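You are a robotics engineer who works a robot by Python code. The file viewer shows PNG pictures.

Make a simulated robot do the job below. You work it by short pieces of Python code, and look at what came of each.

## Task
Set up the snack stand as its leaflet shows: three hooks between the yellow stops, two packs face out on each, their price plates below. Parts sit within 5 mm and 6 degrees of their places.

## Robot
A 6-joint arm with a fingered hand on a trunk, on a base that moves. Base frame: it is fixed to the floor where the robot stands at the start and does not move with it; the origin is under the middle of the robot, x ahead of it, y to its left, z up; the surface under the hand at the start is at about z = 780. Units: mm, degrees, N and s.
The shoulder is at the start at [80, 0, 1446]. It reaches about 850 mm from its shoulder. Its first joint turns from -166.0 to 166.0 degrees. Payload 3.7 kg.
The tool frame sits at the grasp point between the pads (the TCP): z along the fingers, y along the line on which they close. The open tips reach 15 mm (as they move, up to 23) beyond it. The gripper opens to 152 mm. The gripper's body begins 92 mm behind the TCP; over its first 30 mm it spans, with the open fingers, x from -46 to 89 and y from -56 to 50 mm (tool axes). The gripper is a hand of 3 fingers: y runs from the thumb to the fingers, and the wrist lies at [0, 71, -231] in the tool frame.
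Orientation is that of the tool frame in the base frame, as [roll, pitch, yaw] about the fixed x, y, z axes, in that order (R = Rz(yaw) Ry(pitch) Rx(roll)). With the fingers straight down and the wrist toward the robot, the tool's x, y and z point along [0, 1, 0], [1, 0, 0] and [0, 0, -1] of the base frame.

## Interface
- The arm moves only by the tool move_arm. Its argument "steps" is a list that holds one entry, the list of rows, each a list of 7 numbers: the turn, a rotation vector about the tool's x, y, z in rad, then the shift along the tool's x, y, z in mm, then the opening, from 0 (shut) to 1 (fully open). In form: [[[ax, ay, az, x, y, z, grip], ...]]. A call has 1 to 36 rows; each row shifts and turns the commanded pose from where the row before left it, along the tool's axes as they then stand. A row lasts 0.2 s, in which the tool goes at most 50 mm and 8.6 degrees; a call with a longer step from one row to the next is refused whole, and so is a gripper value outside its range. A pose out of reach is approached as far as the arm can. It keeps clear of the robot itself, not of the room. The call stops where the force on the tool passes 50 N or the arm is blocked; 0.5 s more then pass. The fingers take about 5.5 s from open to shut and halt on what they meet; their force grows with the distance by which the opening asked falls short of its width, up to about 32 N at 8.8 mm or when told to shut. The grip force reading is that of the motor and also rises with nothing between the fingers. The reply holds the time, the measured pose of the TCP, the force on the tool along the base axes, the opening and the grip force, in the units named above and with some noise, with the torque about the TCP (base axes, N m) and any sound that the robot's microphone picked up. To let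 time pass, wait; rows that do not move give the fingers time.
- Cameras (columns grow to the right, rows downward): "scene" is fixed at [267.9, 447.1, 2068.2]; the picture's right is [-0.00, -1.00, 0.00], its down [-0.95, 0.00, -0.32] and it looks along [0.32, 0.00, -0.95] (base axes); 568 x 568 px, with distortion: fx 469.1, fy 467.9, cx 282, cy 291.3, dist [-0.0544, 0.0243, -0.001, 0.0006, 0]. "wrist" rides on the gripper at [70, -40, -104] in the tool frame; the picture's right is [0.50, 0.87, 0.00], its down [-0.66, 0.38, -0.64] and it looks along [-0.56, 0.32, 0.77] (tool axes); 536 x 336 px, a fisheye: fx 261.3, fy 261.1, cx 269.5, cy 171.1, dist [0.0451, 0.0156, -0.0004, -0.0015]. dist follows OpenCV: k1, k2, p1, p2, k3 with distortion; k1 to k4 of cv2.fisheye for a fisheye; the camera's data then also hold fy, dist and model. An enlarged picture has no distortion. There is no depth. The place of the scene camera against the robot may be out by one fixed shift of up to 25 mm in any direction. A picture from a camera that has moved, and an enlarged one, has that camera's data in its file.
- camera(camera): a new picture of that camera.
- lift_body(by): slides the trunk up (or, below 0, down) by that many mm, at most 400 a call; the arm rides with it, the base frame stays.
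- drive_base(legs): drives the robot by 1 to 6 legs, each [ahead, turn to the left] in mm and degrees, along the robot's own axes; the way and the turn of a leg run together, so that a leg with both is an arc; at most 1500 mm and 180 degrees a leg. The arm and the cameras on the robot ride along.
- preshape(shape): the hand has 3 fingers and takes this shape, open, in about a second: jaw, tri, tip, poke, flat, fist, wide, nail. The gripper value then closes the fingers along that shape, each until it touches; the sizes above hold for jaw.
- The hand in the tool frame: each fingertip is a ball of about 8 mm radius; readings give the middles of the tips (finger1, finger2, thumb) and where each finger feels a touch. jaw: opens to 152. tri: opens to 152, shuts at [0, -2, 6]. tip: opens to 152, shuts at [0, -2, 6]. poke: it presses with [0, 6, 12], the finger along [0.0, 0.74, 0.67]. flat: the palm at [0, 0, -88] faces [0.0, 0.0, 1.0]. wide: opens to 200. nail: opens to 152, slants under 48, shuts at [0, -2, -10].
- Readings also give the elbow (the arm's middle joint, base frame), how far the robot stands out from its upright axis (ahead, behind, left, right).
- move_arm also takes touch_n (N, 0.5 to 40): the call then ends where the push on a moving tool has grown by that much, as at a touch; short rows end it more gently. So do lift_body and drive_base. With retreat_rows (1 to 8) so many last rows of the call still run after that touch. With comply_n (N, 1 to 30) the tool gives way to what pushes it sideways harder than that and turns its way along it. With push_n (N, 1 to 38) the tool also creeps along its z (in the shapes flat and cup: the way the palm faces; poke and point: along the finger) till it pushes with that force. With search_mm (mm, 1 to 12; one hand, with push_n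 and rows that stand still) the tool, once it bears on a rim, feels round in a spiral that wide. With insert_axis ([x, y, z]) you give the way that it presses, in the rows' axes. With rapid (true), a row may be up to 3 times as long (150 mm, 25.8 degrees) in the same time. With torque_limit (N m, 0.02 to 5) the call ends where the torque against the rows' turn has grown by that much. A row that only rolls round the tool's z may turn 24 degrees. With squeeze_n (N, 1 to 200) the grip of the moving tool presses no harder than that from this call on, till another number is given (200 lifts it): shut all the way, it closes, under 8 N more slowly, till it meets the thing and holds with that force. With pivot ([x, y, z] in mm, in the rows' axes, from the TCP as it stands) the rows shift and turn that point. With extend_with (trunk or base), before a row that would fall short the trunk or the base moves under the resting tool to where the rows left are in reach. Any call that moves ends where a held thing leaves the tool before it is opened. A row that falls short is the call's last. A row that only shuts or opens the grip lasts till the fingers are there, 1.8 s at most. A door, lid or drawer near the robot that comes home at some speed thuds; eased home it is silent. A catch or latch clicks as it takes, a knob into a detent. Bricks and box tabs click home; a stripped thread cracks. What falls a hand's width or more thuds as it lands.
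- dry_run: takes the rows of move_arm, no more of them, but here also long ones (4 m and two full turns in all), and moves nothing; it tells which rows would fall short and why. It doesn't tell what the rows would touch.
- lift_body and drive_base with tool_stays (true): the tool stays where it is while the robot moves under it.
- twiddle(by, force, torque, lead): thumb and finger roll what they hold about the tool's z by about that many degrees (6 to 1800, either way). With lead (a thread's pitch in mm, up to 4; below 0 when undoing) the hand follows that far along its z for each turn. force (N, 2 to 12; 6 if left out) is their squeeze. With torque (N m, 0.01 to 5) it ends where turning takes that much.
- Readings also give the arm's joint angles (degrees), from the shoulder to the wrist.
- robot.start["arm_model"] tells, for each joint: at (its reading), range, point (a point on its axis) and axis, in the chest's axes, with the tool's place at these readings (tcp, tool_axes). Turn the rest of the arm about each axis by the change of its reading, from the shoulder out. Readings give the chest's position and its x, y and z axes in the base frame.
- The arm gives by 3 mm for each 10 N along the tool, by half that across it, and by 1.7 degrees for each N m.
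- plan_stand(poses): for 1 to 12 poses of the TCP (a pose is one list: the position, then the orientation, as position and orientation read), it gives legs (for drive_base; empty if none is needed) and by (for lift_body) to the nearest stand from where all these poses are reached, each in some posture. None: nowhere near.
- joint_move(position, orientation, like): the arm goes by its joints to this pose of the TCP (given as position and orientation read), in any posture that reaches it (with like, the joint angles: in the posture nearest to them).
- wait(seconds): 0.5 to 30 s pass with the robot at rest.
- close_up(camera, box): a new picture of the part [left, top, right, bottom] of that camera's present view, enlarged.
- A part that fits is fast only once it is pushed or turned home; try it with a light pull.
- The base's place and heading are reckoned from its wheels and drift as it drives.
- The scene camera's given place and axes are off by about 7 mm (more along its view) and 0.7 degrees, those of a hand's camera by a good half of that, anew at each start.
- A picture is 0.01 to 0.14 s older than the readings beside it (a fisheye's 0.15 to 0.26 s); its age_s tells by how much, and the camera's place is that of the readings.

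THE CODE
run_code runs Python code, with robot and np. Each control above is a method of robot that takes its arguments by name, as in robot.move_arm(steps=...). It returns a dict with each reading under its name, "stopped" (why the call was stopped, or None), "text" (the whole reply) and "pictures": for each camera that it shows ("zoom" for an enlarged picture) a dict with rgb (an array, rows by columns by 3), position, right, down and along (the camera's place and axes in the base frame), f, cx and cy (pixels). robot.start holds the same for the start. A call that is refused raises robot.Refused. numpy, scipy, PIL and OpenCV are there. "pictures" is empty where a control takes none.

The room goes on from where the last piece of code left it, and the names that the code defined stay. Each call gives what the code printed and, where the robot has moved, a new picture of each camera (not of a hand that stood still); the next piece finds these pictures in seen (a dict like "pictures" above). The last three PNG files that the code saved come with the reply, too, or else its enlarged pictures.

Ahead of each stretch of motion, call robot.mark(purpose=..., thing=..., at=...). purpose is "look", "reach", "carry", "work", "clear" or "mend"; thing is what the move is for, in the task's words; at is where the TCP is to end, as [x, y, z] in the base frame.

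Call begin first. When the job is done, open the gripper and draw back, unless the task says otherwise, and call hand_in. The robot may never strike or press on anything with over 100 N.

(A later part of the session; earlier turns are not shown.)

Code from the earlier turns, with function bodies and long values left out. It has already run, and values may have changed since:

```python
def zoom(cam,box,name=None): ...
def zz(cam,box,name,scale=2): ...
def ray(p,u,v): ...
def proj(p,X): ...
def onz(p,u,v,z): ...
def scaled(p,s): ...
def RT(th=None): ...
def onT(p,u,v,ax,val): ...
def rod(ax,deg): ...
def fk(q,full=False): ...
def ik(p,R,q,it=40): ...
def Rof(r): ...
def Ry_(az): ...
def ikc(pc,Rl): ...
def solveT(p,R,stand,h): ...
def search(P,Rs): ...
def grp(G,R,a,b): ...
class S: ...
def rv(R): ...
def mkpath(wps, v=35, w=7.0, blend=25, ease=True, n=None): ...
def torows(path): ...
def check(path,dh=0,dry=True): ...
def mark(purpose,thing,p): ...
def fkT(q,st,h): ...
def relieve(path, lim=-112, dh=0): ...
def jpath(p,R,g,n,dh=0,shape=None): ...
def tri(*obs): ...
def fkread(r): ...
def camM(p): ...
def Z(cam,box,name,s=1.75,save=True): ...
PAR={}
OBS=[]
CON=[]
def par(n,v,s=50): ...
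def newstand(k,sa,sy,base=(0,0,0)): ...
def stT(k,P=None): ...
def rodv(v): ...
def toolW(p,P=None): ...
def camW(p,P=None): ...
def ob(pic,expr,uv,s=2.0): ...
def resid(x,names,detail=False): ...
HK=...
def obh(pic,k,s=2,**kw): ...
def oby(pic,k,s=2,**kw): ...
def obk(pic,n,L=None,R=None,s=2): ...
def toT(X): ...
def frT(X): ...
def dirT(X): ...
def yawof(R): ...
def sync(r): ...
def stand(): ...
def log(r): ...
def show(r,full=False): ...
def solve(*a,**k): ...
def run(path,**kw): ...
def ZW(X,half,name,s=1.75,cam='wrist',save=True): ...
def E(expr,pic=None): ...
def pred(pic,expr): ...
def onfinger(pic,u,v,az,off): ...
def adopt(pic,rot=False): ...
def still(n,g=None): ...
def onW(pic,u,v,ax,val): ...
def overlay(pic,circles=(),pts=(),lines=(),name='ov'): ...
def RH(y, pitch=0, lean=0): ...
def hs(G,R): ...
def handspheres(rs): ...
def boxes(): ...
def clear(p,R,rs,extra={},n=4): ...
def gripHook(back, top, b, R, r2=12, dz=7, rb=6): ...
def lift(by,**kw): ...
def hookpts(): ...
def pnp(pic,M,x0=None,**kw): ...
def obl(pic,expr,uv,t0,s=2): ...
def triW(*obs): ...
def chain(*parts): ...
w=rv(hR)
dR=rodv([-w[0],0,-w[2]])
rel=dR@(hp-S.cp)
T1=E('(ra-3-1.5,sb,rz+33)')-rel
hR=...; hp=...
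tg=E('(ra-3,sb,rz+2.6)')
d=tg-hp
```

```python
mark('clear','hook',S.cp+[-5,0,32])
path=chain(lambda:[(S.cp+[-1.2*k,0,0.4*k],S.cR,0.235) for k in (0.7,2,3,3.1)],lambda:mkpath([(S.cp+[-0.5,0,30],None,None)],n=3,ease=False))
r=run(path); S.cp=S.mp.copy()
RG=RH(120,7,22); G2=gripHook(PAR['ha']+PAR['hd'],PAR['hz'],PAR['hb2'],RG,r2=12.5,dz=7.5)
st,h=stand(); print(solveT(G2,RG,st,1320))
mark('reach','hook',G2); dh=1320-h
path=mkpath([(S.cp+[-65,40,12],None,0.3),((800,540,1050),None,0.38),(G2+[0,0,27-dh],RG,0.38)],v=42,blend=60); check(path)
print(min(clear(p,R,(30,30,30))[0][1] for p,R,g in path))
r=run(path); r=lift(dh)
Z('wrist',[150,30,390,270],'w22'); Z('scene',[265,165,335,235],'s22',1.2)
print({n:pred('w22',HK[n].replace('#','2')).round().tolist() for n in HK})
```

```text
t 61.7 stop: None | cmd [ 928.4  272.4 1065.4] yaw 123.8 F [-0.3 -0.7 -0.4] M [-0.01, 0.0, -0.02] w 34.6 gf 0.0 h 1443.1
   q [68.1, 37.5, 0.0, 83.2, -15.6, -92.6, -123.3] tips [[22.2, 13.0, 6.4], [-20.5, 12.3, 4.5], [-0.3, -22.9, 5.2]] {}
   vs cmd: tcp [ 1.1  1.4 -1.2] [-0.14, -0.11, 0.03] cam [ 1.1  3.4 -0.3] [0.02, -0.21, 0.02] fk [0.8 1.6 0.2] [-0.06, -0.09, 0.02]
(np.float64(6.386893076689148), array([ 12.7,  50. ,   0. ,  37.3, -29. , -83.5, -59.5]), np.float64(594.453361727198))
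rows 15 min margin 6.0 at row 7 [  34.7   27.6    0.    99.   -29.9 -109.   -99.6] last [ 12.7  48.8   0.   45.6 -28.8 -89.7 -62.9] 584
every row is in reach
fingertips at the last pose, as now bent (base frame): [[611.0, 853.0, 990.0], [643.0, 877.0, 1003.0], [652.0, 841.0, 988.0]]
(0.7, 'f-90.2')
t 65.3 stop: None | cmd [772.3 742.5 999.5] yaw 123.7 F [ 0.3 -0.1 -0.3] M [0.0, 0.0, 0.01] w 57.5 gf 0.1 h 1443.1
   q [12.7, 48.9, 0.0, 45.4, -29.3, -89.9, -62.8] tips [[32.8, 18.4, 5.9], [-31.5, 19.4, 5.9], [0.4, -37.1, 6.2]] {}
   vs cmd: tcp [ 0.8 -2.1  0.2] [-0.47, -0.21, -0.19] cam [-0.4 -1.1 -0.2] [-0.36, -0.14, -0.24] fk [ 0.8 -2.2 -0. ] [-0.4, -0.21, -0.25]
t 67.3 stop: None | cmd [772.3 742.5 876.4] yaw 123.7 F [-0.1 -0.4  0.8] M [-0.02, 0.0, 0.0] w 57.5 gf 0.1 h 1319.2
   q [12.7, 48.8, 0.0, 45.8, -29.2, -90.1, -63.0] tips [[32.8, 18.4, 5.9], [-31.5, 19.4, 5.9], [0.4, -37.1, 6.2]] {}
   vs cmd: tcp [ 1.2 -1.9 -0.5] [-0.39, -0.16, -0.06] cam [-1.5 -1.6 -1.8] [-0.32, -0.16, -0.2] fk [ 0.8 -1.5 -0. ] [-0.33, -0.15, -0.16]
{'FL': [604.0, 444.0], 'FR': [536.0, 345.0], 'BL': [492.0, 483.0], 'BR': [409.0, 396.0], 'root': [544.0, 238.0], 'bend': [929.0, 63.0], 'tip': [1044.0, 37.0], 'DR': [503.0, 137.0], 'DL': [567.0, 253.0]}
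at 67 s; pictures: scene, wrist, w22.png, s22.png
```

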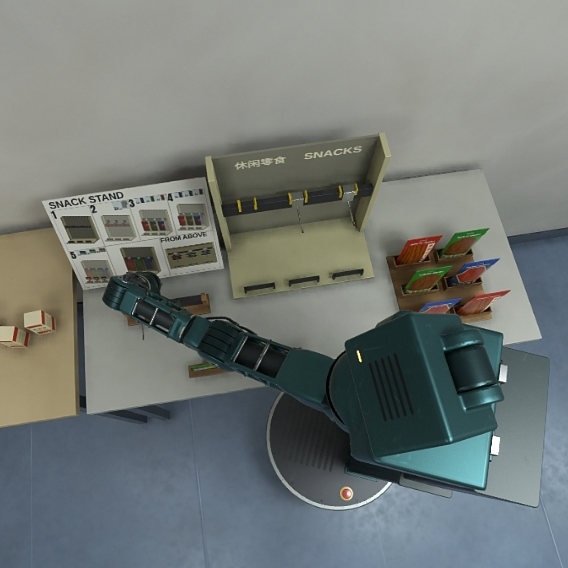

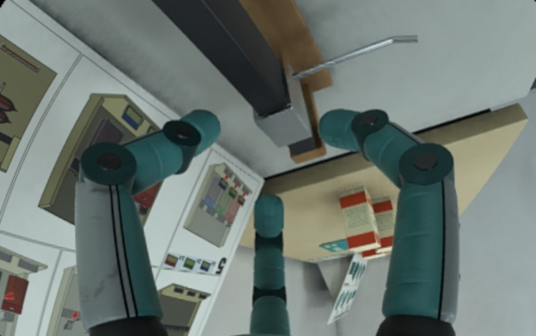

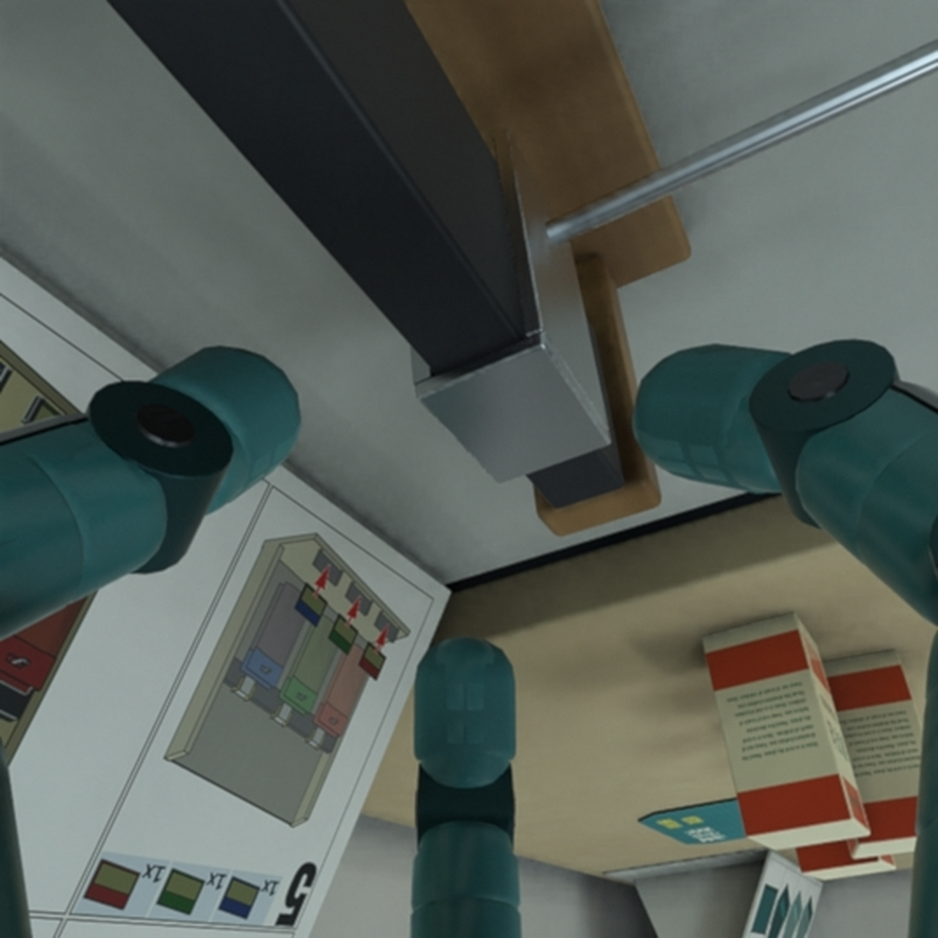

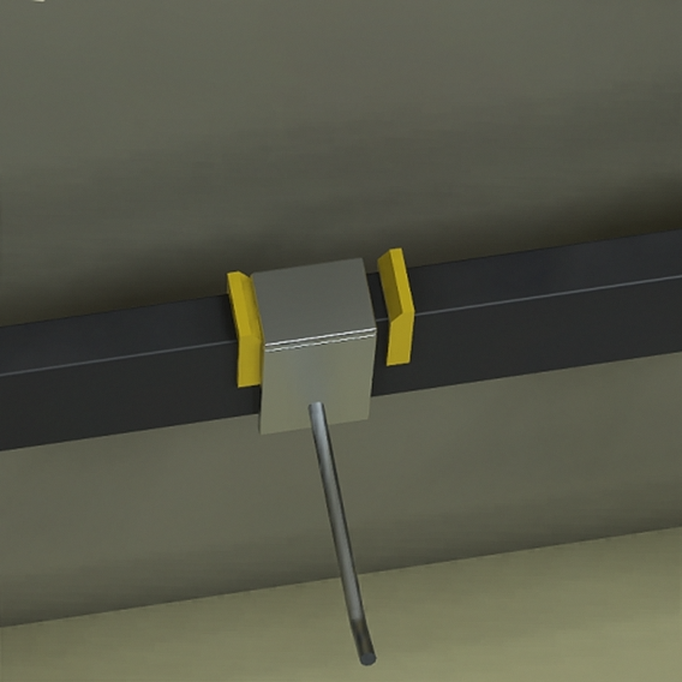

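```python
obh('w22',2,BR=(415,397),FR=(544,340),FL=(612,443),BL=(498,484),root=(548,233),DR=(506,129)); ob('w22','(ca,cL,cz)',(691,257),3)
solve(('wc','hb','ha','hz')); adopt('w22',True)
G2=gripHook(PAR['ha']+PAR['hd'],PAR['hz'],PAR['hb2'],RG,r2=12.5,dz=7.5); print(G2)
path=chain(lambda:mkpath([(G2,RG,None)],v=12),lambda:still(1),lambda:still(3,0.0)); check(path,dry=False); r=run(path,squeeze_n=12)
Z('wrist',[190,40,450,300],'w23',1.2)
```

```text
chi2 247.9 n 664
wc0=1.9(0.6), wc1=-3.3(0.5), wc2=-0.3(0.9), wc3=-0.51, wc4=0.59, wc5=-0.36, ha=751.3(0.6), hz=852.0(0.9), hb0=604.7(0.7), hb1=674.8(0.8), hb2=744.8(0.8), hb3=606.7(0.8)
  bad w4 (ha,hb1-hw,hz) [-2.9  5.1]
   adopt [-0.4 -1.2 -2.4] [-0.32, -0.12, -0.24]
[772.2 742.5 849.3]
rows 8 min margin 6.7 at row 3 [ 12.7  49.8   0.   37.9 -29.  -83.8 -59.7] last [ 12.7  49.8   0.   37.9 -29.  -83.8 -59.7] 594
t 71.2 stop: None | cmd [772.2 742.5 849.3] yaw 123.7 F [ 0.8  1.  -0.1] M [-0.04, 0.02, 0.02] w 21.1 gf 8.8 h 1319.2
   q [13.0, 50.0, 0.0, 37.7, -28.6, -83.6, -60.3] tips [[24.4, 14.6, 6.0], [-11.4, 6.7, 5.3], [0.2, -12.0, 3.7]] {'mean force': [0.23, 0.38, 0.0], 'touch': [[19.3, 11.3, 6.6], [-5.9, 10.1, 4.2], [4.6, -9.4, 4.1]]}
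   vs cmd: tcp [ 2.   1.  -0.8] [0.14, 0.47, 0.35] cam [ 1.3 -0.2  1.3] [0.25, 0.35, 0.24] fk [ 1.6 -0.1  0.7] [0.16, 0.4, 0.3]
at 71 s; pictures: scene, wrist, w23.png
```

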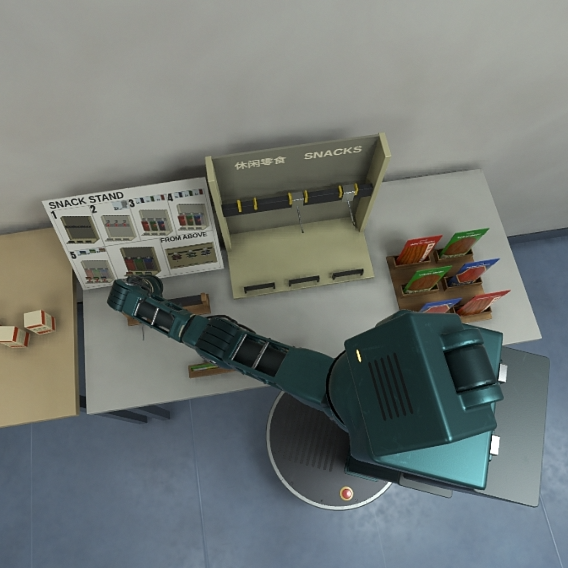

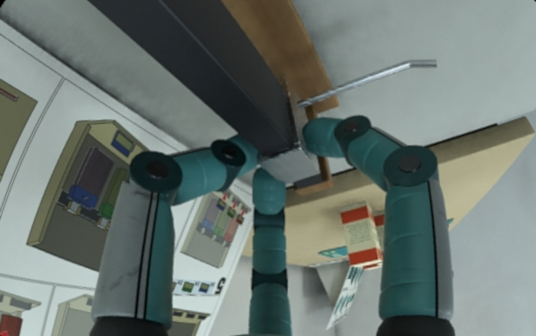

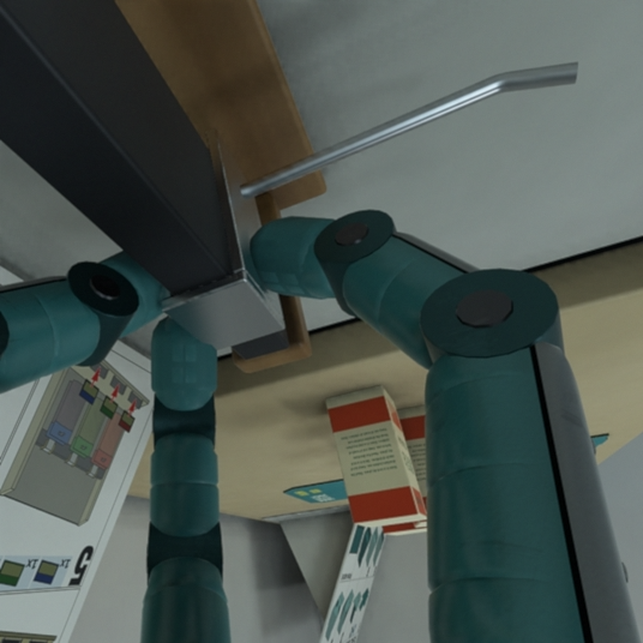

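```python
rel=np.array([-23.5,1.8,3.5]); R2=rod([0,-1,0],1.5)@S.cR
H0=E('(ra-3-17,sb+yp,rz+34)')-rel
mark('carry','hook',E('(ra-4,sb+yp,rz+3)')-rel)
r=lift(150)
print('final clear',clear(E('(ra-4.5,sb+yp,rz+3)')-rel,R2,(28,13,13)))
if all(t is not None for t in r.get('touch',[None])) or r['grip_width']>15:
    path=mkpath([((805,560,1060),None,None),((855,H0[1]+20,H0[2]),R2,None),(H0,None,None)],v=40,blend=70); check(path)
    print(min(clear(p,R,(28,13,13))[0][1] for p,R,g in path))
    r=run(path)
Z('wrist',[190,40,450,300],'w24')
```

```text
t 73.7 stop: None | cmd [772.2 742.5 999.3] yaw 123.7 F [ 0.   0.6 -0.5] M [-0.02, -0.03, -0.01] w 21.5 gf 8.5 h 1468.2
   q [12.9, 49.9, 0.0, 37.7, -28.7, -83.5, -60.2] tips [[24.7, 14.0, 5.1], [-10.4, 6.1, 3.7], [0.0, -11.1, 4.3]] {'touch': [[20.2, 10.6, 5.9], [-5.5, 9.6, 4.8], [5.6, -7.9, 3.5]]}
   vs cmd: tcp [ 0.8 -0.3 -0.2] [0.18, 0.38, 0.35] cam [-0.9  2.4 -0. ] [0.31, 0.2, 0.31] fk [ 0.9  0.7 -1.1] [0.14, 0.29, 0.36]
final clear [('rail', (0.9, 'f30.2')), ('panel', (2.5, 'f-90.1')), ('stop11', (3.2, 'f150.2')), ('stop1-1', (4.1, 'f-90.2'))]
rows 12 min margin 10.6 at row 5 [  32.    28.4    0.    92.4  -26.5 -104.4  -91.6] last [  54.5   35.2    0.    82.5  -18.4  -92.8 -108.5] 503
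every row is in reach
fingertips at the last pose, as now bent (base frame): [[817.0, 545.0, 1062.0], [847.0, 560.0, 1071.0], [852.0, 542.0, 1064.0]]
(8.5, 'f-90.2')
t 76.7 stop: None | cmd [ 918.8  402.4 1071. ] yaw 124.0 F [ 0.6  0.1 -0.8] M [0.01, -0.02, -0.01] w 21.5 gf 8.5 h 1468.2
   q [54.7, 36.3, 0.0, 79.9, -18.2, -91.3, -108.4] tips [[24.7, 14.0, 5.1], [-10.4, 6.1, 3.7], [0.0, -11.1, 4.3]] {'touch': [[20.1, 10.7, 5.7], [-4.9, 9.0, 3.9], [4.8, -8.6, 2.6]]}
   vs cmd: tcp [ 5.7 -0.7 -0.5] [-0.1, 0.24, 0.32] cam [ 4.7  0.3 -1.2] [0.09, -0.05, 0.22] fk [ 6.4 -0.3 -1.9] [0.04, 0.09, 0.21]
at 77 s; pictures: scene, wrist, w24.png
```

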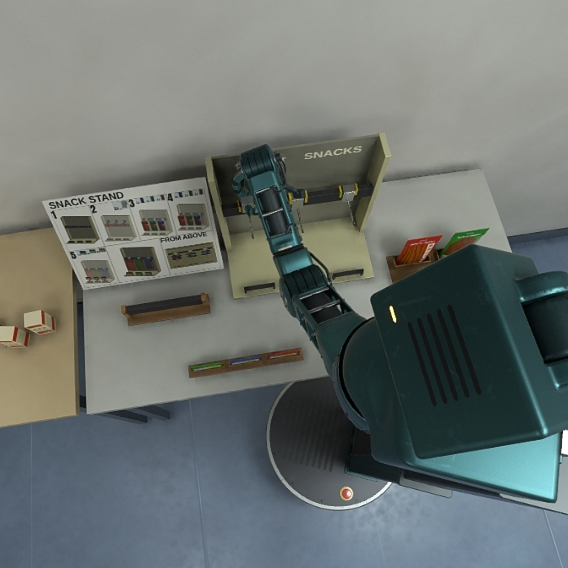

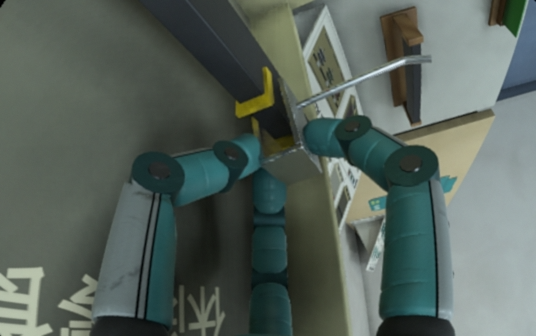

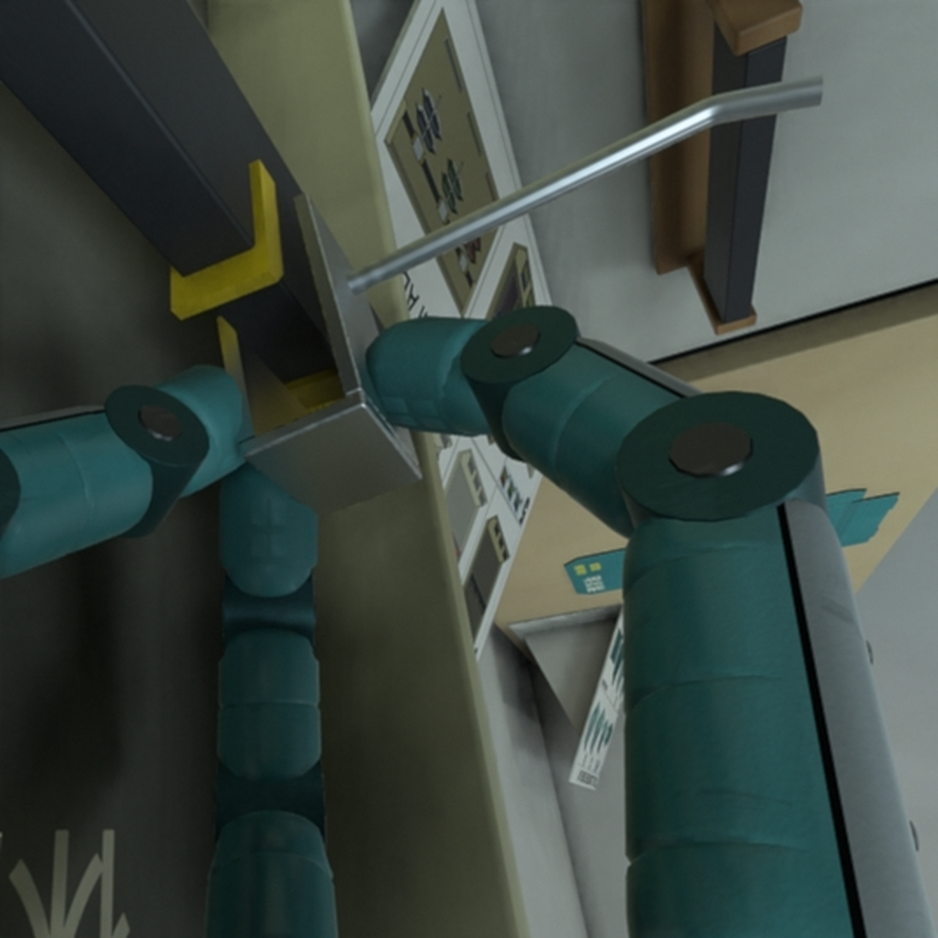

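```python
par('yt',1048); par('yc',20)
def obt(pic,k,F,B): ob(pic,'(ra-ya,sb+(%d)*yp-yc,yt)'%(k-1),F,3); ob(pic,'(ra+rd+ya,sb+(%d)*yp-yc,yt)'%(k-1),B,3)
obt('w24',2,(283,278),(180,321)); obt('w21',1,(331,429),(209,468)); obt('w20',1,(309,273),(203,318)); obt('w19',1,(253,295),(153,338)); obt('w15',0,(341,360),(217,403)); obt('w13',0,(336,259),(237,301))
oby('w24',2,RO=(259,158),RI=(275,182)); obl('w24','(ra,$,rz)',(253,243),380); obl('w24','(ra+rd,$,rz)',(177,272),380); obl('w24','(ra,$,rz)',(63,0),330); obl('w24','(ra+rd,$,rz)',(0,78),330)
obl('w24','(sa,sb+sw,$)',(349,0),800); obl('w24','(sa,sb+sw,$)',(527,937),1100,3)
solve(('sb','r','y'))
hp,hR=pnp('w24',hookpts(),BR=(243,455),FR=(362,400),FL=(423,478),BL=(323,518),root=(351,285),bend=(714,111),tip=(822,91),DR=(305,192))
print('target',E('(ra-3,sb+yp,rz+3)'))
adopt('w24'); w=rv(hR); dR=rodv([-w[0]*.5,0,-w[2]]); rel=dR@(hp-S.cp)
T1=E('(ra-3-1.8,sb+yp,rz+33)')-rel; print(T1-S.cp)
if abs(T1-S.cp)[1]<4:
    path=mkpath([(T1-[6,0,0],dR@S.cR,None),(T1,None,None)],v=6,blend=3); r=run(path,touch_n=5)
    Z('wrist',[190,40,450,300],'w25')
```

```text
chi2 267.2 n 704
sb=274.2(0.7), sback=968.1(0.8), ra=915.4(0.6), rd=14.26, rz=1040.2(0.9), rh=39.97, yp=129.99, yi=16.91, yo=22.97, yz=1021.4(0.9), ya=3.00, yt=1045.8(0.9), yc=18.1(0.4)
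  bad w4 (ha,hb1-hw,hz) [-3.   5.1]
w24 pos [ 901.3  403.2 1073.3] rel [-23.2   0.9   3.3] rot(roll,pitch,yaw) [ 0.6 -6.   0.4] sd [0.2 0.5 0.3 0.4 0.3 0.3] res 6.2
target [ 912.4  404.2 1043.2]
   adopt [ 5.7 -0.2 -1. ] [0.1, -0.07, 0.19]
[ 9.3  0.9 -0.2]
t 78.0 stop: None | cmd [ 933.8  403.2 1069.9] yaw 123.6 F [-0.4 -0.6 -1.3] M [-0.01, 0.04, -0.03] w 21.1 gf 8.8 h 1468.2
   q [54.6, 37.5, 0.0, 77.5, -18.5, -90.5, -107.6] tips [[24.7, 14.0, 5.1], [-11.3, 5.6, 4.4], [0.0, -11.1, 4.3]] {'touch': [[19.9, 11.0, 6.3], [-3.8, 8.0, 3.6], [4.9, -7.8, 4.0]]}
   vs cmd: tcp [-2.   0.5 -0.5] [0.19, 0.24, 0.22] cam [-3.2  1.  -0.1] [0.38, 0.16, 0.12] fk [-2.2  0.3 -1.4] [0.23, 0.27, 0.12]
at 78 s; pictures: scene, wrist, w25.png
```

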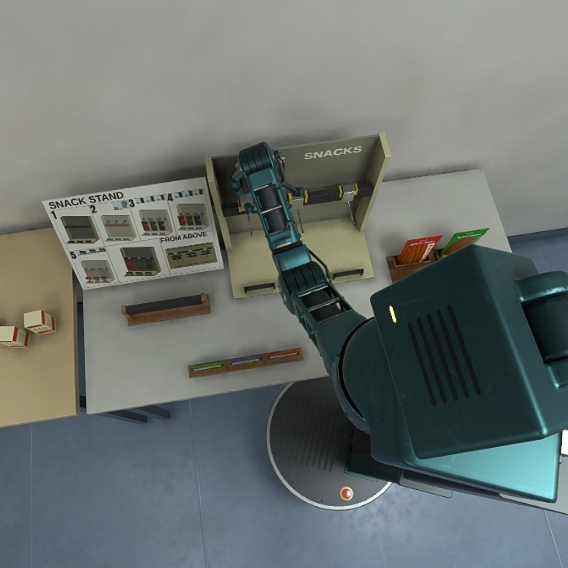

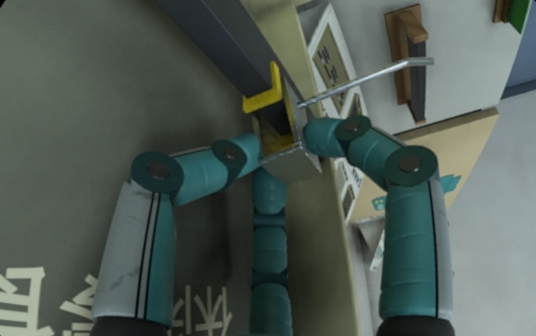

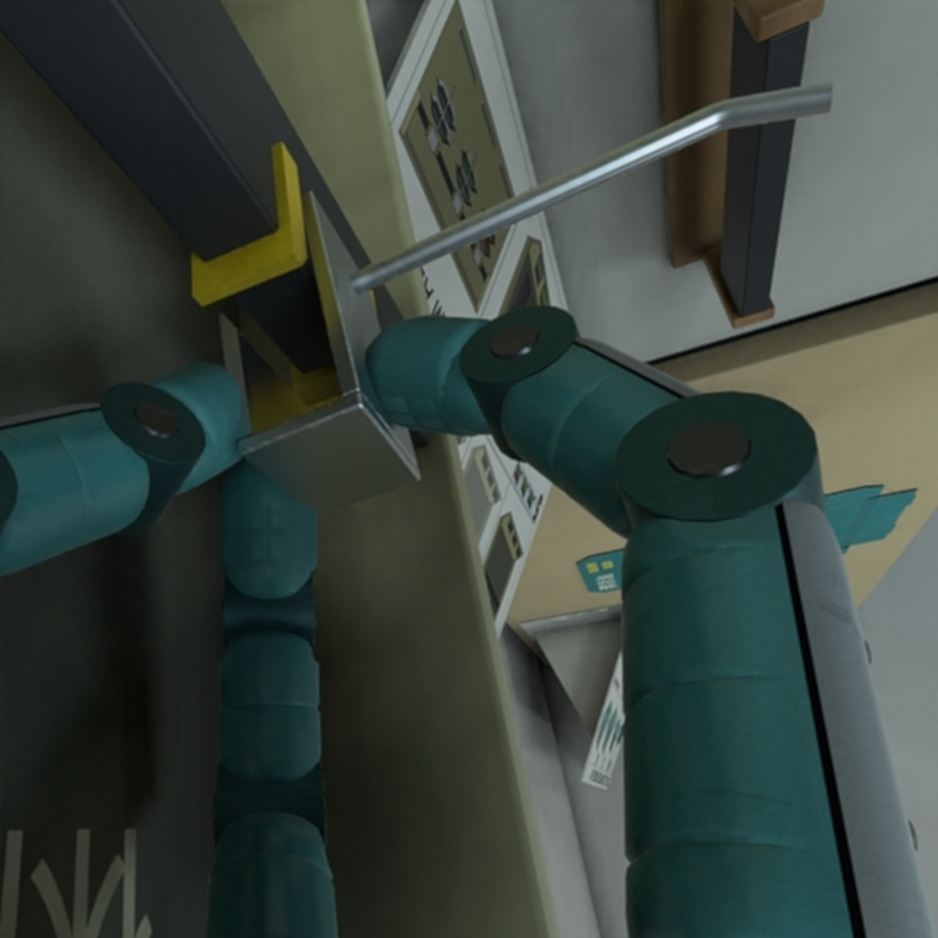

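```python
obt('w25',2,(307,264),(201,308)); oby('w25',2,RO=(282,141),RI=(298,167)); obl('w25','(ra,$,rz)',(277,229),380); obl('w25','(ra+rd,$,rz)',(198,258),380); obl('w25','(ra,$,rz)',(109,0),330); obl('w25','(ra+rd,$,rz)',(0,30),330)
obl('w25','(sa,sb+sw,$)',(368,0),800); obl('w25','(sa,sb+sw,$)',(557,937),1100,3)
solve(('sb','r'))
hp,hR=pnp('w25',hookpts(),BR=(241,454),FR=(360,400),FL=(421,479),BL=(322,518),root=(354,285),bend=(723,115),tip=(832,98),DR=(310,189))
tg=E('(ra-3,sb+yp,rz+2.6)'); d=tg-hp; print('to go',d)
if abs(d[1])<2.5:
    da=d[0]-2.3
    path=mkpath([(S.cp+[da,d[1]*0.8,-2],None,None),(S.cp+[da,d[1]*0.8,d[2]-2],None,None)],v=5,blend=2); path+=[path[-1]]*2; r=run(path,touch_n=8)
    Z('wrist',[190,40,450,300],'w26')
```

```text
chi2 275.4 n 724
sb=274.2(0.7), sback=968.2(0.8), ra=915.4(0.6), rd=14.24, rz=1040.2(0.9), rh=39.98
  bad w4 (ha,hb1-hw,hz) [-3.  5.]
w25 pos [ 907.2  404.7 1072.9] rel [-23.1   0.8   3.6] rot(roll,pitch,yaw) [ 0.7 -4.7 -0.2] sd [0.2 0.4 0.3 0.4 0.3 0.3] res 7.1
to go [  5.3  -0.5 -30.1]
t 80.7 stop: None | cmd [ 936.8  402.7 1037.8] yaw 123.6 F [ 1.9 -0.6  2.9] M [0.01, 0.11, -0.05] w 21.1 gf 11.7 h 1469.2
   q [54.6, 36.4, 0.0, 72.7, -18.6, -85.0, -105.6] tips [[24.7, 14.0, 5.1], [-9.5, 5.9, 3.5], [0.0, -11.1, 4.3]] {'mean force': [2.44, -0.14, 2.4], 'touch': [[19.9, 10.7, 5.4], [-4.2, 9.3, 3.6], [4.9, -8.1, 4.2]]}
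   vs cmd: tcp [-3.   0.5  0.4] [0.27, 0.28, 0.05] cam [-3.4  1.4  0.1] [0.32, 0.3, 0.05] fk [-3.8 -0.1  0.7] [0.27, 0.34, -0.03]
at 81 s; pictures: scene, wrist, w26.png
```

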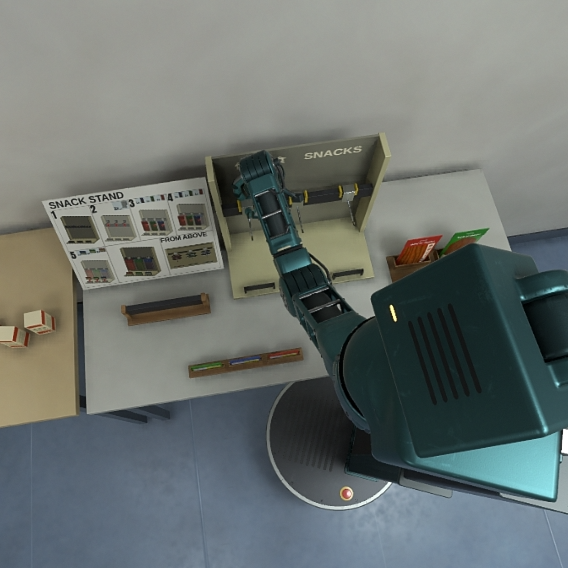

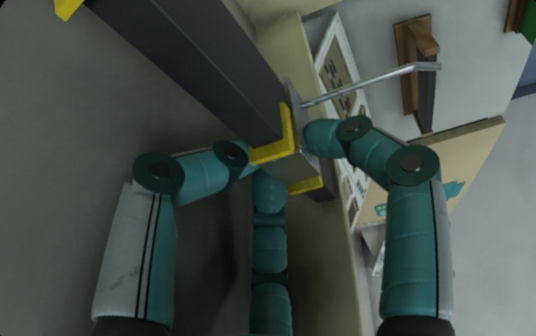

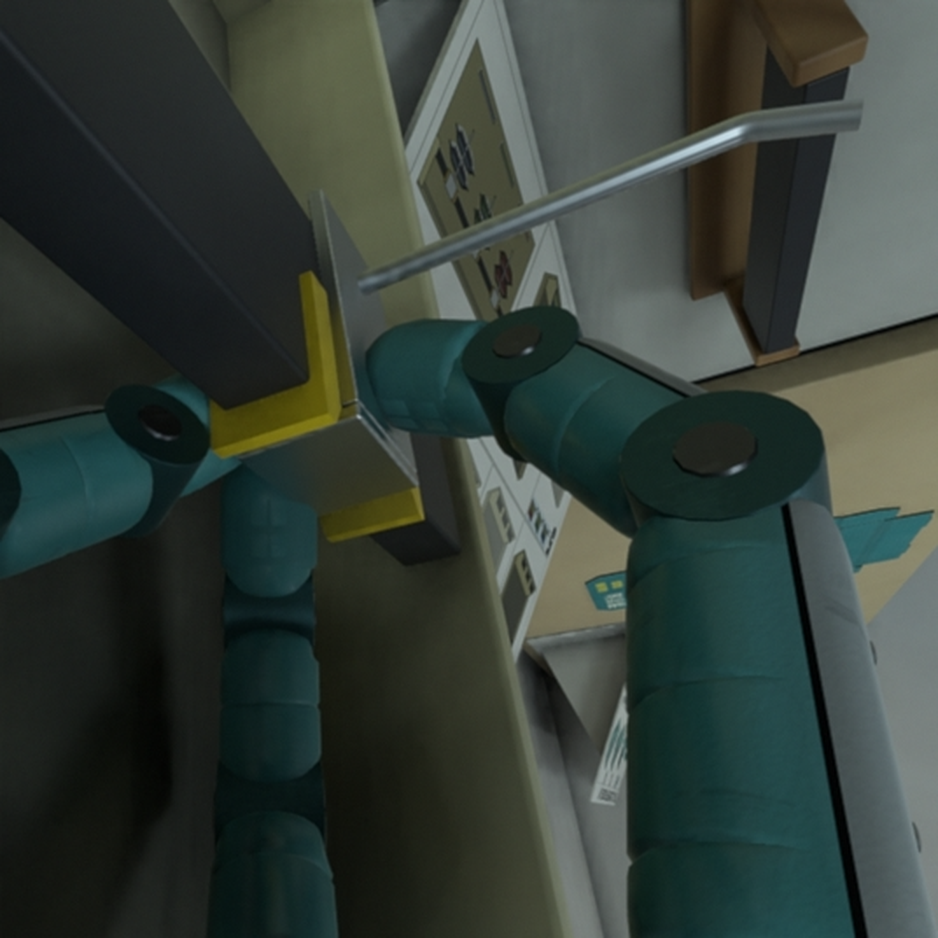

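```python
obt('w26',2,(341,421),(220,459)); oby('w26',2,RO=(311,270),RI=(328,294)); obl('w26','(ra,$,rz)',(308,379),380); obl('w26','(ra+rd,$,rz)',(219,407),380)
ob('w26','(ra,sb+sw-sp,rz)',(461,552)); ob('w26','(ra+rd,sb+sw-sp,rz)',(405,567))
solve(('sb','r'))
hp,hR=pnp('w26',hookpts(),FR=(359,409),FL=(419,485),BL=(320,517),root=(361,285),bend=(744,126),tip=(862,115),DR=(322,189))
print('to go',E('(ra-3,sb+yp,rz+2.6)')-hp)
st,h=stand()
for n in ('BL','ML','FL','BR','MR','FR'):
    p=E('(ka%s+2,kb%s+27,kz-8)'%(n,n))
    for y,lean in ((120,0),(120,-12),(240,-12)):
        R=RH(y,0,lean); m,q,d=solveT(p,R,st,h); print(n,y,lean,round(m,1),q,round(d),end=' | ')
        if m>0: print(robot.dry_run(steps=[torows([(np.array([800,200,1050.]),R,.2),(p,R,.2)])])['text'].split('\n')[0][:150])
        else: print()
# pack header geometry from the start pictures
for pic,n,pts in [('w0','FR',[(393,750),(420,731),(423,749),(396,768),(464,660)]),('w1','FL',[(648,604),(689,609),(691,621),(650,616),(576,564)]),('w1','BR',[(354,732),(390,735),(390,747),(353,744)]),('kA','BL',[(491,259),(597,244),(591,258),(486,273),(299,333),(720,271)])]:
    print(pic,n,[ (onW(pic,u,v,0,PAR['ka'+n]-1)-E('(0,kb%s,kz)'%n))[1:] for u,v in pts])
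print('pocket',onW('kA',281,930,2,815),onW('kA',243,795,2,815),onW('kA',254,971,2,788))
```

```text
chi2 278.3 n 740
sb=274.2(0.7), sback=968.2(0.8), ra=915.4(0.6), rd=14.26, rz=1040.2(0.8), rh=39.97
  bad w4 (ha,hb1-hw,hz) [-3.  5.]
w26 pos [ 910.8  405.4 1042.7] rel [-22.4   0.9   4.7] rot(roll,pitch,yaw) [ 0.4 -0.9  0.2] sd [0.2 0.5 0.3 0.5 0.3 0.4] res 7.4
to go [ 1.6 -1.2  0. ]
BL 120 0 22.8 [  98.5   25.5    0.    73.   -19.4  -63.3 -149.2] 529 | every row is in reach
BL 120 -12 30.4 [  93.1   21.     0.    76.4  -34.2  -58.8 -141.6] 520 | every row is in reach
BL 240 -12 22.2 [105.8  34.5   0.   58.8  30.1 -92.8  79.8] 561 | would fall short: row 1, 2 (row 1: joint 6 at its end (1 is at the shoulder); short by 131.0 mm and 66.0 degrees; another posture of the arm reaches t
ML 120 0 12.9 [ 106.    12.5    0.    93.1  -13.8  -68.  -159.1] 469 | every row is in reach
ML 120 -12 20.0 [ 100.     7.4    0.    96.1  -27.7  -60.5 -152. ] 459 | every row is in reach
ML 240 -12 10.1 [ 113.7   21.4    0.    81.3   30.9 -104.9   77.9] 506 | would fall short: row 1, 2 (row 1: joint 6 at its end (1 is at the shoulder); short by 131.0 mm and 66.0 degrees; another posture of the arm reaches t
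FL 120 0 1.3 [ 116.9    2.     0.   106.7   -6.3  -69.3 -170.7] 421 | every row is in reach
FL 120 -12 8.1 [ 110.7   -4.2    0.   109.7  -18.9  -58.3 -163.9] 410 | every row is in reach
FL 240 -12 0.8 [ 124.2   12.1    0.    95.4   31.5 -114.2   71.3] 462 | would fall short: row 1, 2 (row 1: joint 6 at its end (1 is at the shoulder); short by 131.0 mm and 66.0 degrees; another posture of the arm reaches t
BR 120 0 4.0 [ 110.7   47.1    0.    32.2  -14.9  -41.5 -156.8] 599 | every row is in reach
BR 120 -12 13.1 [ 106.9   37.5    0.    47.6  -29.5  -41.1 -148.4] 581 | every row is in reach
BR 240 -12 -18.1 [115.9  58.2   0.   13.5  30.2 -79.1  60.3] 644 | 
MR 120 0 1.1 [ 118.6   30.1    0.    65.1   -5.9  -55.7 -170.9] 548 | every row is in reach
MR 120 -12 6.9 [ 114.8   22.9    0.    73.4  -17.4  -48.3 -165.1] 528 | every row is in reach
MR 240 -12 5.7 [123.4  46.2   0.   35.9  28.6 -91.8  59. ] 596 | would fall short: row 1, 2 (row 1: joint 6 at its end (1 is at the shoulder); short by 131.0 mm and 66.0 degrees; another posture of the arm reaches t
FR 120 0 -5.4 [128.4  20.7   0.   80.9   1.7 -61.6 177.4] 507 | 
FR 120 -12 -7.6 [ 125.1   13.3    0.    88.1   -6.4  -51.1 -179.6] 486 | 
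FR 240 -12 8.7 [ 132.5   33.9    0.    60.    27.9 -106.3   56.5] 559 | would fall short: row 1, 2 (row 1: joint 6 at its end (1 is at the shoulder); short by 131.0 mm and 66.0 degrees; no clear posture reaches the last po
w0 FR [array([-10.8, -19.6]), array([ 11.9, -18.2]), array([ 11.7, -11.4]), array([-10.4, -12.3]), array([ 48.7, -28.8])]
w1 FL [array([-11.5, -17.7]), array([ 12.9, -18.8]), array([ 11.4, -10.8]), array([-12.5,  -9.9]), array([-48.8, -37.6])]
w1 BR [array([-13. , -19.1]), array([ 11.9, -19.6]), array([ 12.7, -11.5]), array([-12.5, -10.9])]
kA BL [array([ 12.3, -11.7]), array([-11.7, -12.3]), array([-12.6, -19.7]), array([ 11.3, -19.1]), array([ 48.8, -37.1]), array([-47.9, -38.4])]
pocket [686.    3.5 815. ] [720.1   4.  815. ] [684.9   3.6 788. ]
at 81 s; pictures: scene, wrist
```

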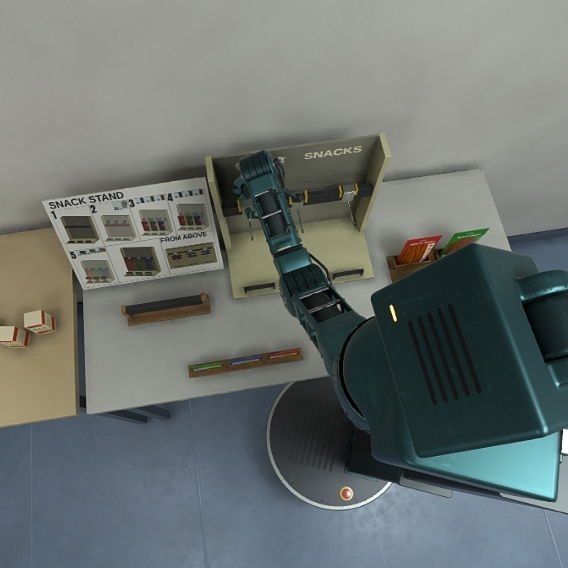

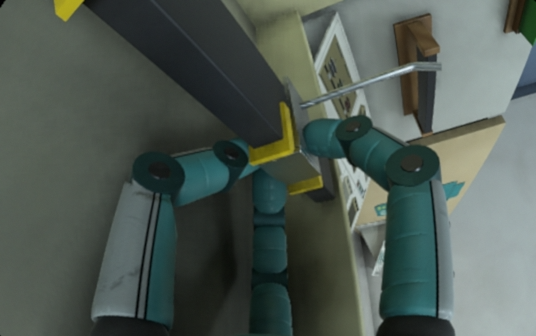

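```python
mark('clear','hook',S.cp+[-5,0,32])
path=chain(lambda:[(S.cp+[-1.1*k,0,0.4*k],S.cR,0.25) for k in (0.5,1.7,3,3.3)],lambda:mkpath([(S.cp+[-0.5,0,28],None,None)],n=3,ease=False))
r=run(path); S.cp=S.mp.copy(); S.cR=S.mR.copy()
RG=RH(120,0,0); K=E('(kaML+2.0,kbML+27,kz-9+6)')
mark('reach','green pack',K)
path=mkpath([(S.cp+[-70,-25,12],None,None),(K+[5,15,75],RG,0.22),(K+[0,0,32],None,None)],v=42,blend=60); check(path,dry=False)
print(min(clear(p,R,(27,27,27))[0][1] for p,R,g in path))
r=run(path)
Z('wrist',[120,0,420,300],'w27'); Z('scene',[215,165,335,285],'s27')
for n in ('FL','ML','BL'): print(n,pred('w27','(ka%s,kb%s+kw,kz)'%(n,n)),pred('w27','(ka%s,kb%s-kw,kz)'%(n,n)))
```

```text
t 84.3 stop: None | cmd [ 932.6  402.7 1067.1] yaw 123.6 F [0.  0.1 0.3] M [0.02, -0.01, 0.01] w 38.1 gf 0.2 h 1469.1
   q [54.5, 36.8, 0.0, 78.3, -18.7, -90.3, -107.4] tips [[23.6, 14.3, 5.5], [-23.5, 13.7, 5.7], [0.3, -28.3, 5.7]] {}
   vs cmd: tcp [-1.7  1.2  0.1] [0.17, -0.12, -0.14] cam [-3.6  1.5  0.7] [0.29, -0.15, -0.02] fk [-3.3 -0.2  0.2] [0.18, -0.1, 0.01]
rows 15 min margin 11.0 at row 13 [ 105.2   14.3    0.   102.2  -13.5  -78.8 -161. ] last [ 106.    13.8    0.    99.4  -13.2  -75.5 -161. ] 448
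(3.1, 'f-90.2')
t 87.7 stop: None | cmd [703.6 -22.7 986.6] yaw 120.0 F [-1.2  0.4  0.4] M [0.0, 0.0, 0.0] w 33.7 gf 0.0 h 1469.1
   q [106.2, 14.7, 0.0, 98.4, -13.2, -75.5, -161.4] tips [[22.4, 13.5, 6.0], [-22.1, 12.7, 5.5], [0.5, -24.6, 5.8]] {}
   vs cmd: tcp [ 1.5 -2.6  0.9] [0.06, 0.5, 0.22] cam [ 0.7 -3.   0.7] [0.15, 0.39, 0.16] fk [ 1.3 -3.4  0.8] [0.02, 0.45, 0.14]
FL [879.9 361.6] [ 790.3 -214.5]
ML [518.5 523.9] [280.9 159.4]
BL [257.1 641.5] [-34.3 391. ]
at 88 s; pictures: scene, wrist, w27.png, s27.png
```

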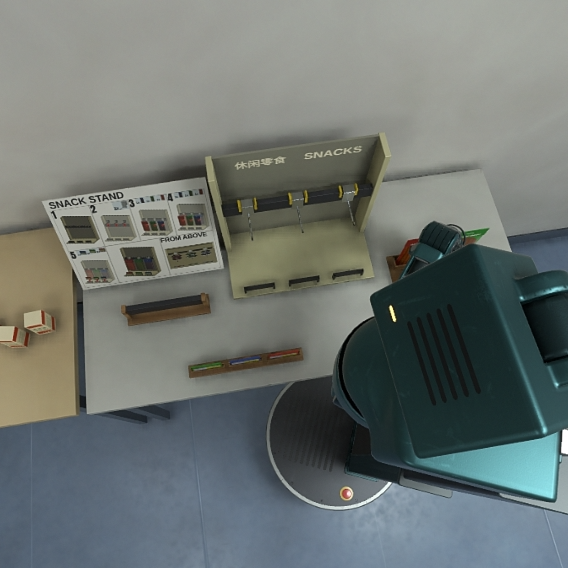

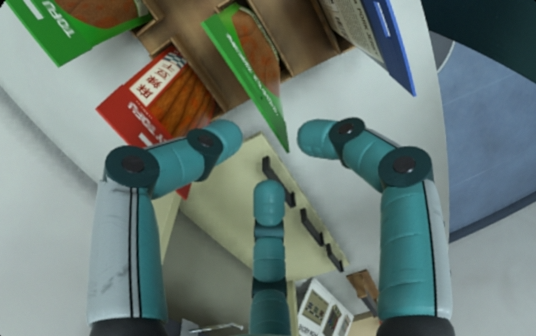

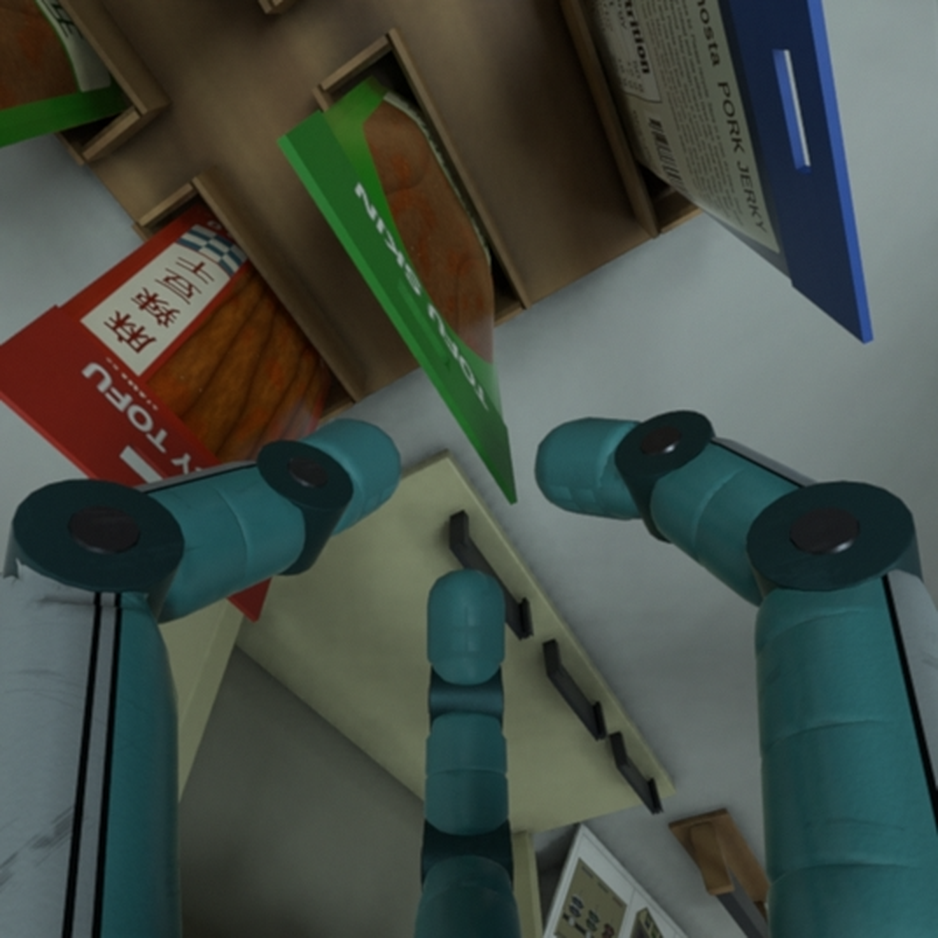

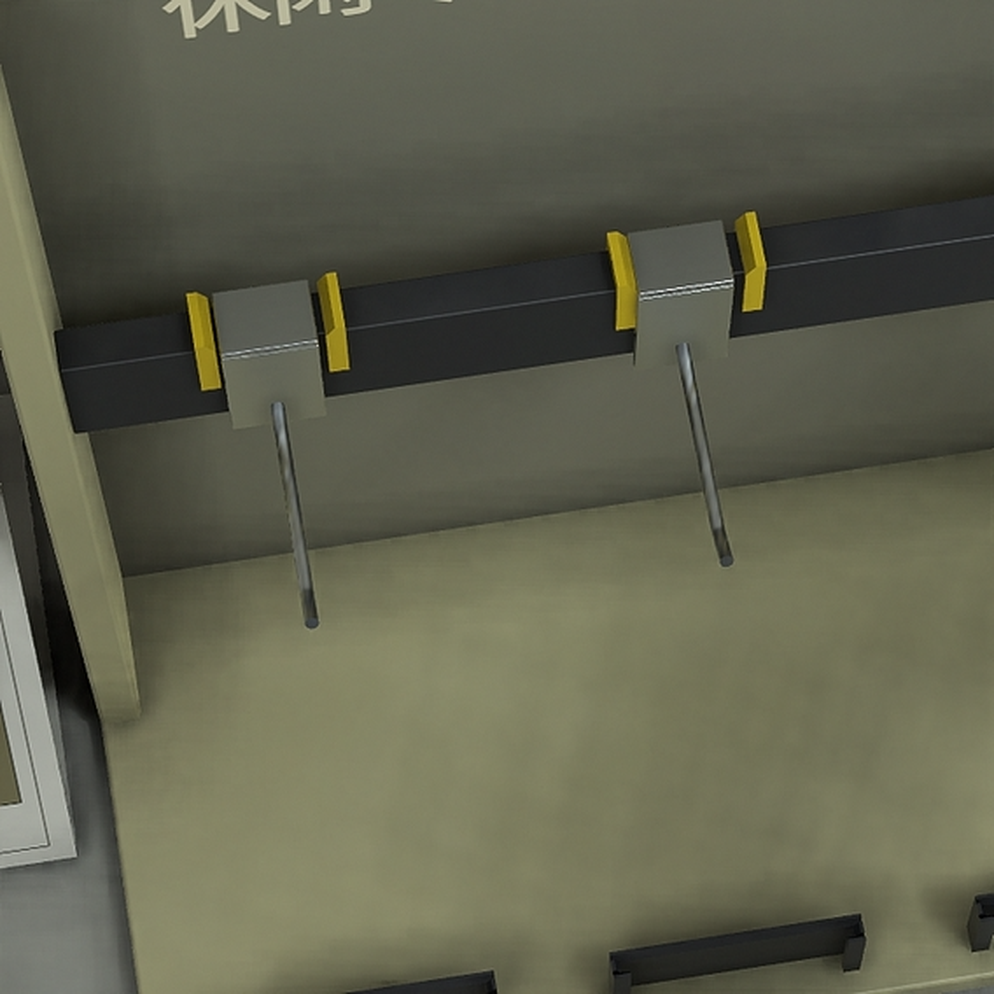

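```python
obk('w27','ML',(514,504),(281,139)); obk('w27','FL',L=(868,342)); obk('w27','BL',L=(255,621))
ob('w27','(sf,sb-sw,sz)',(447,451),3); ob('w27','(sf,sb+sw,sz)',(675,793),3); ob('w27','(oa+od,sb+ow,oz)',(597,741)); ob('w27','(oa,sb-yp-ow,sz)',(463,510)); ob('w27','(oa+od,sb+yp+ow,oz)',(654,814))
par('ga',911.5,3); par('gz',1042.9,3); CON.append((compile('gz-rz-2.7','c','eval'),.4))
for k in range(3): par('gb%d'%k,144+130*k); par('gy%d'%k,0,1.0)
GK=dict(FL='(ga,gb#+hw,gz)',FR='(ga,gb#-hw,gz)',BL='(ga+hd,gb#+hw,gz)',BR='(ga+hd,gb#-hw,gz)',root='(ga,gb#,gz-hr)',bend='(ga-hl,gb#+.82*gy#,gz-hr)',tip='(ga-ht,gb#+gy#,gz-hr+hu)',DR='(ga,gb#-hw,gz-hh)',DL='(ga,gb#+hw,gz-hh)')
def obg(pic,k,s=2,**kw):
    for n,uv in kw.items(): ob(pic,GK[n].replace('#',str(k)),uv,s*(2 if n in('bend','root','DR','DL') else 1))
obg('s27',2,BL=(212,293),BR=(307,280),FR=(318,342),FL=(221,355),root=(278,405),tip=(311,623),DL=(233,429),DR=(326,415))
obg('s22',1,BL=(251,273),BR=(362,258),FR=(376,331),FL=(264,347),root=(317,405),tip=(368,659),DL=(259,434),DR=(368,419))
obg('s16',0,BL=(265,251),BR=(373,236),FR=(390,308),FL=(280,324),root=(317,384),tip=(380,633),DL=(258,413),DR=(363,397))
solve(('wc','k','g','sb')); adopt('w27',True)
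K=E('(kaML+2.0,kbML+27,kz-9+6)'); print(K)
path=mkpath([(K,RG,None)],v=12); check(path,dry=False); r=run(path)
Z('wrist',[130,10,410,290],'w28',1.4)
```

```text
chi2 316.2 n 806
wc0=2.2(0.6), wc1=-3.3(0.5), wc2=-0.5(0.8), wc3=-0.46, wc4=0.53, wc5=-0.36, sb=273.9(0.7), sback=968.1(0.8), kz=956.4(1.0), kw=48.04, kaFL=611.9(0.7), kbFL=-50.7(0.8), kaFR=611.9(0.8), kbFR=-182.6(0.9), kaML=701.7(0.7), kbML=-50.4(0.8), kaMR=701.9(0.8), kbMR=-182.2(0.9), kaBL=791.9(0.7), kbBL=-50.4(0.8), kaBR=792.1(0.8), kbBR=-181.9(0.9), ga=910.8(0.6), gz=1043.0(0.9), gb0=142.5(0.7), gy0=0.2(0.5), gb1=275.7(0.7), gy1=0.1(0.5), gb2=404.6(0.7), gy2=0.2(0.6)
  bad w4 (ha,hb1-hw,hz) [-3.   5.1]
   adopt [ 1.4 -1.1  4.3] [0.51, 0.27, 0.27]
[703.7 -23.4 953.4]
rows 5 min margin 10.6 at row 0 [ 106.2   14.4    0.    98.6  -12.7  -75.7 -161.4] last [ 106.1   12.8    0.    93.6  -13.6  -68.7 -159.4] 468
t 89.0 stop: None | cmd [703.7 -23.4 953.4] yaw 120.0 F [-0.1 -0.3 -0.7] M [0.03, -0.01, -0.01] w 33.7 gf 0.1 h 1469.1
   q [105.9, 12.3, 0.0, 93.6, -14.5, -68.0, -158.8] tips [[22.4, 13.5, 6.0], [-22.1, 12.7, 5.5], [0.5, -24.6, 5.8]] {}
   vs cmd: tcp [-0.8  0.7 -2.5] [-0.68, 0.18, -0.25] cam [-1.9  0.9 -2. ] [-0.44, -0.02, -0.24] fk [-1.6  0.3 -2.3] [-0.6, 0.09, -0.27]
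at 89 s; pictures: scene, wrist, w28.png
```

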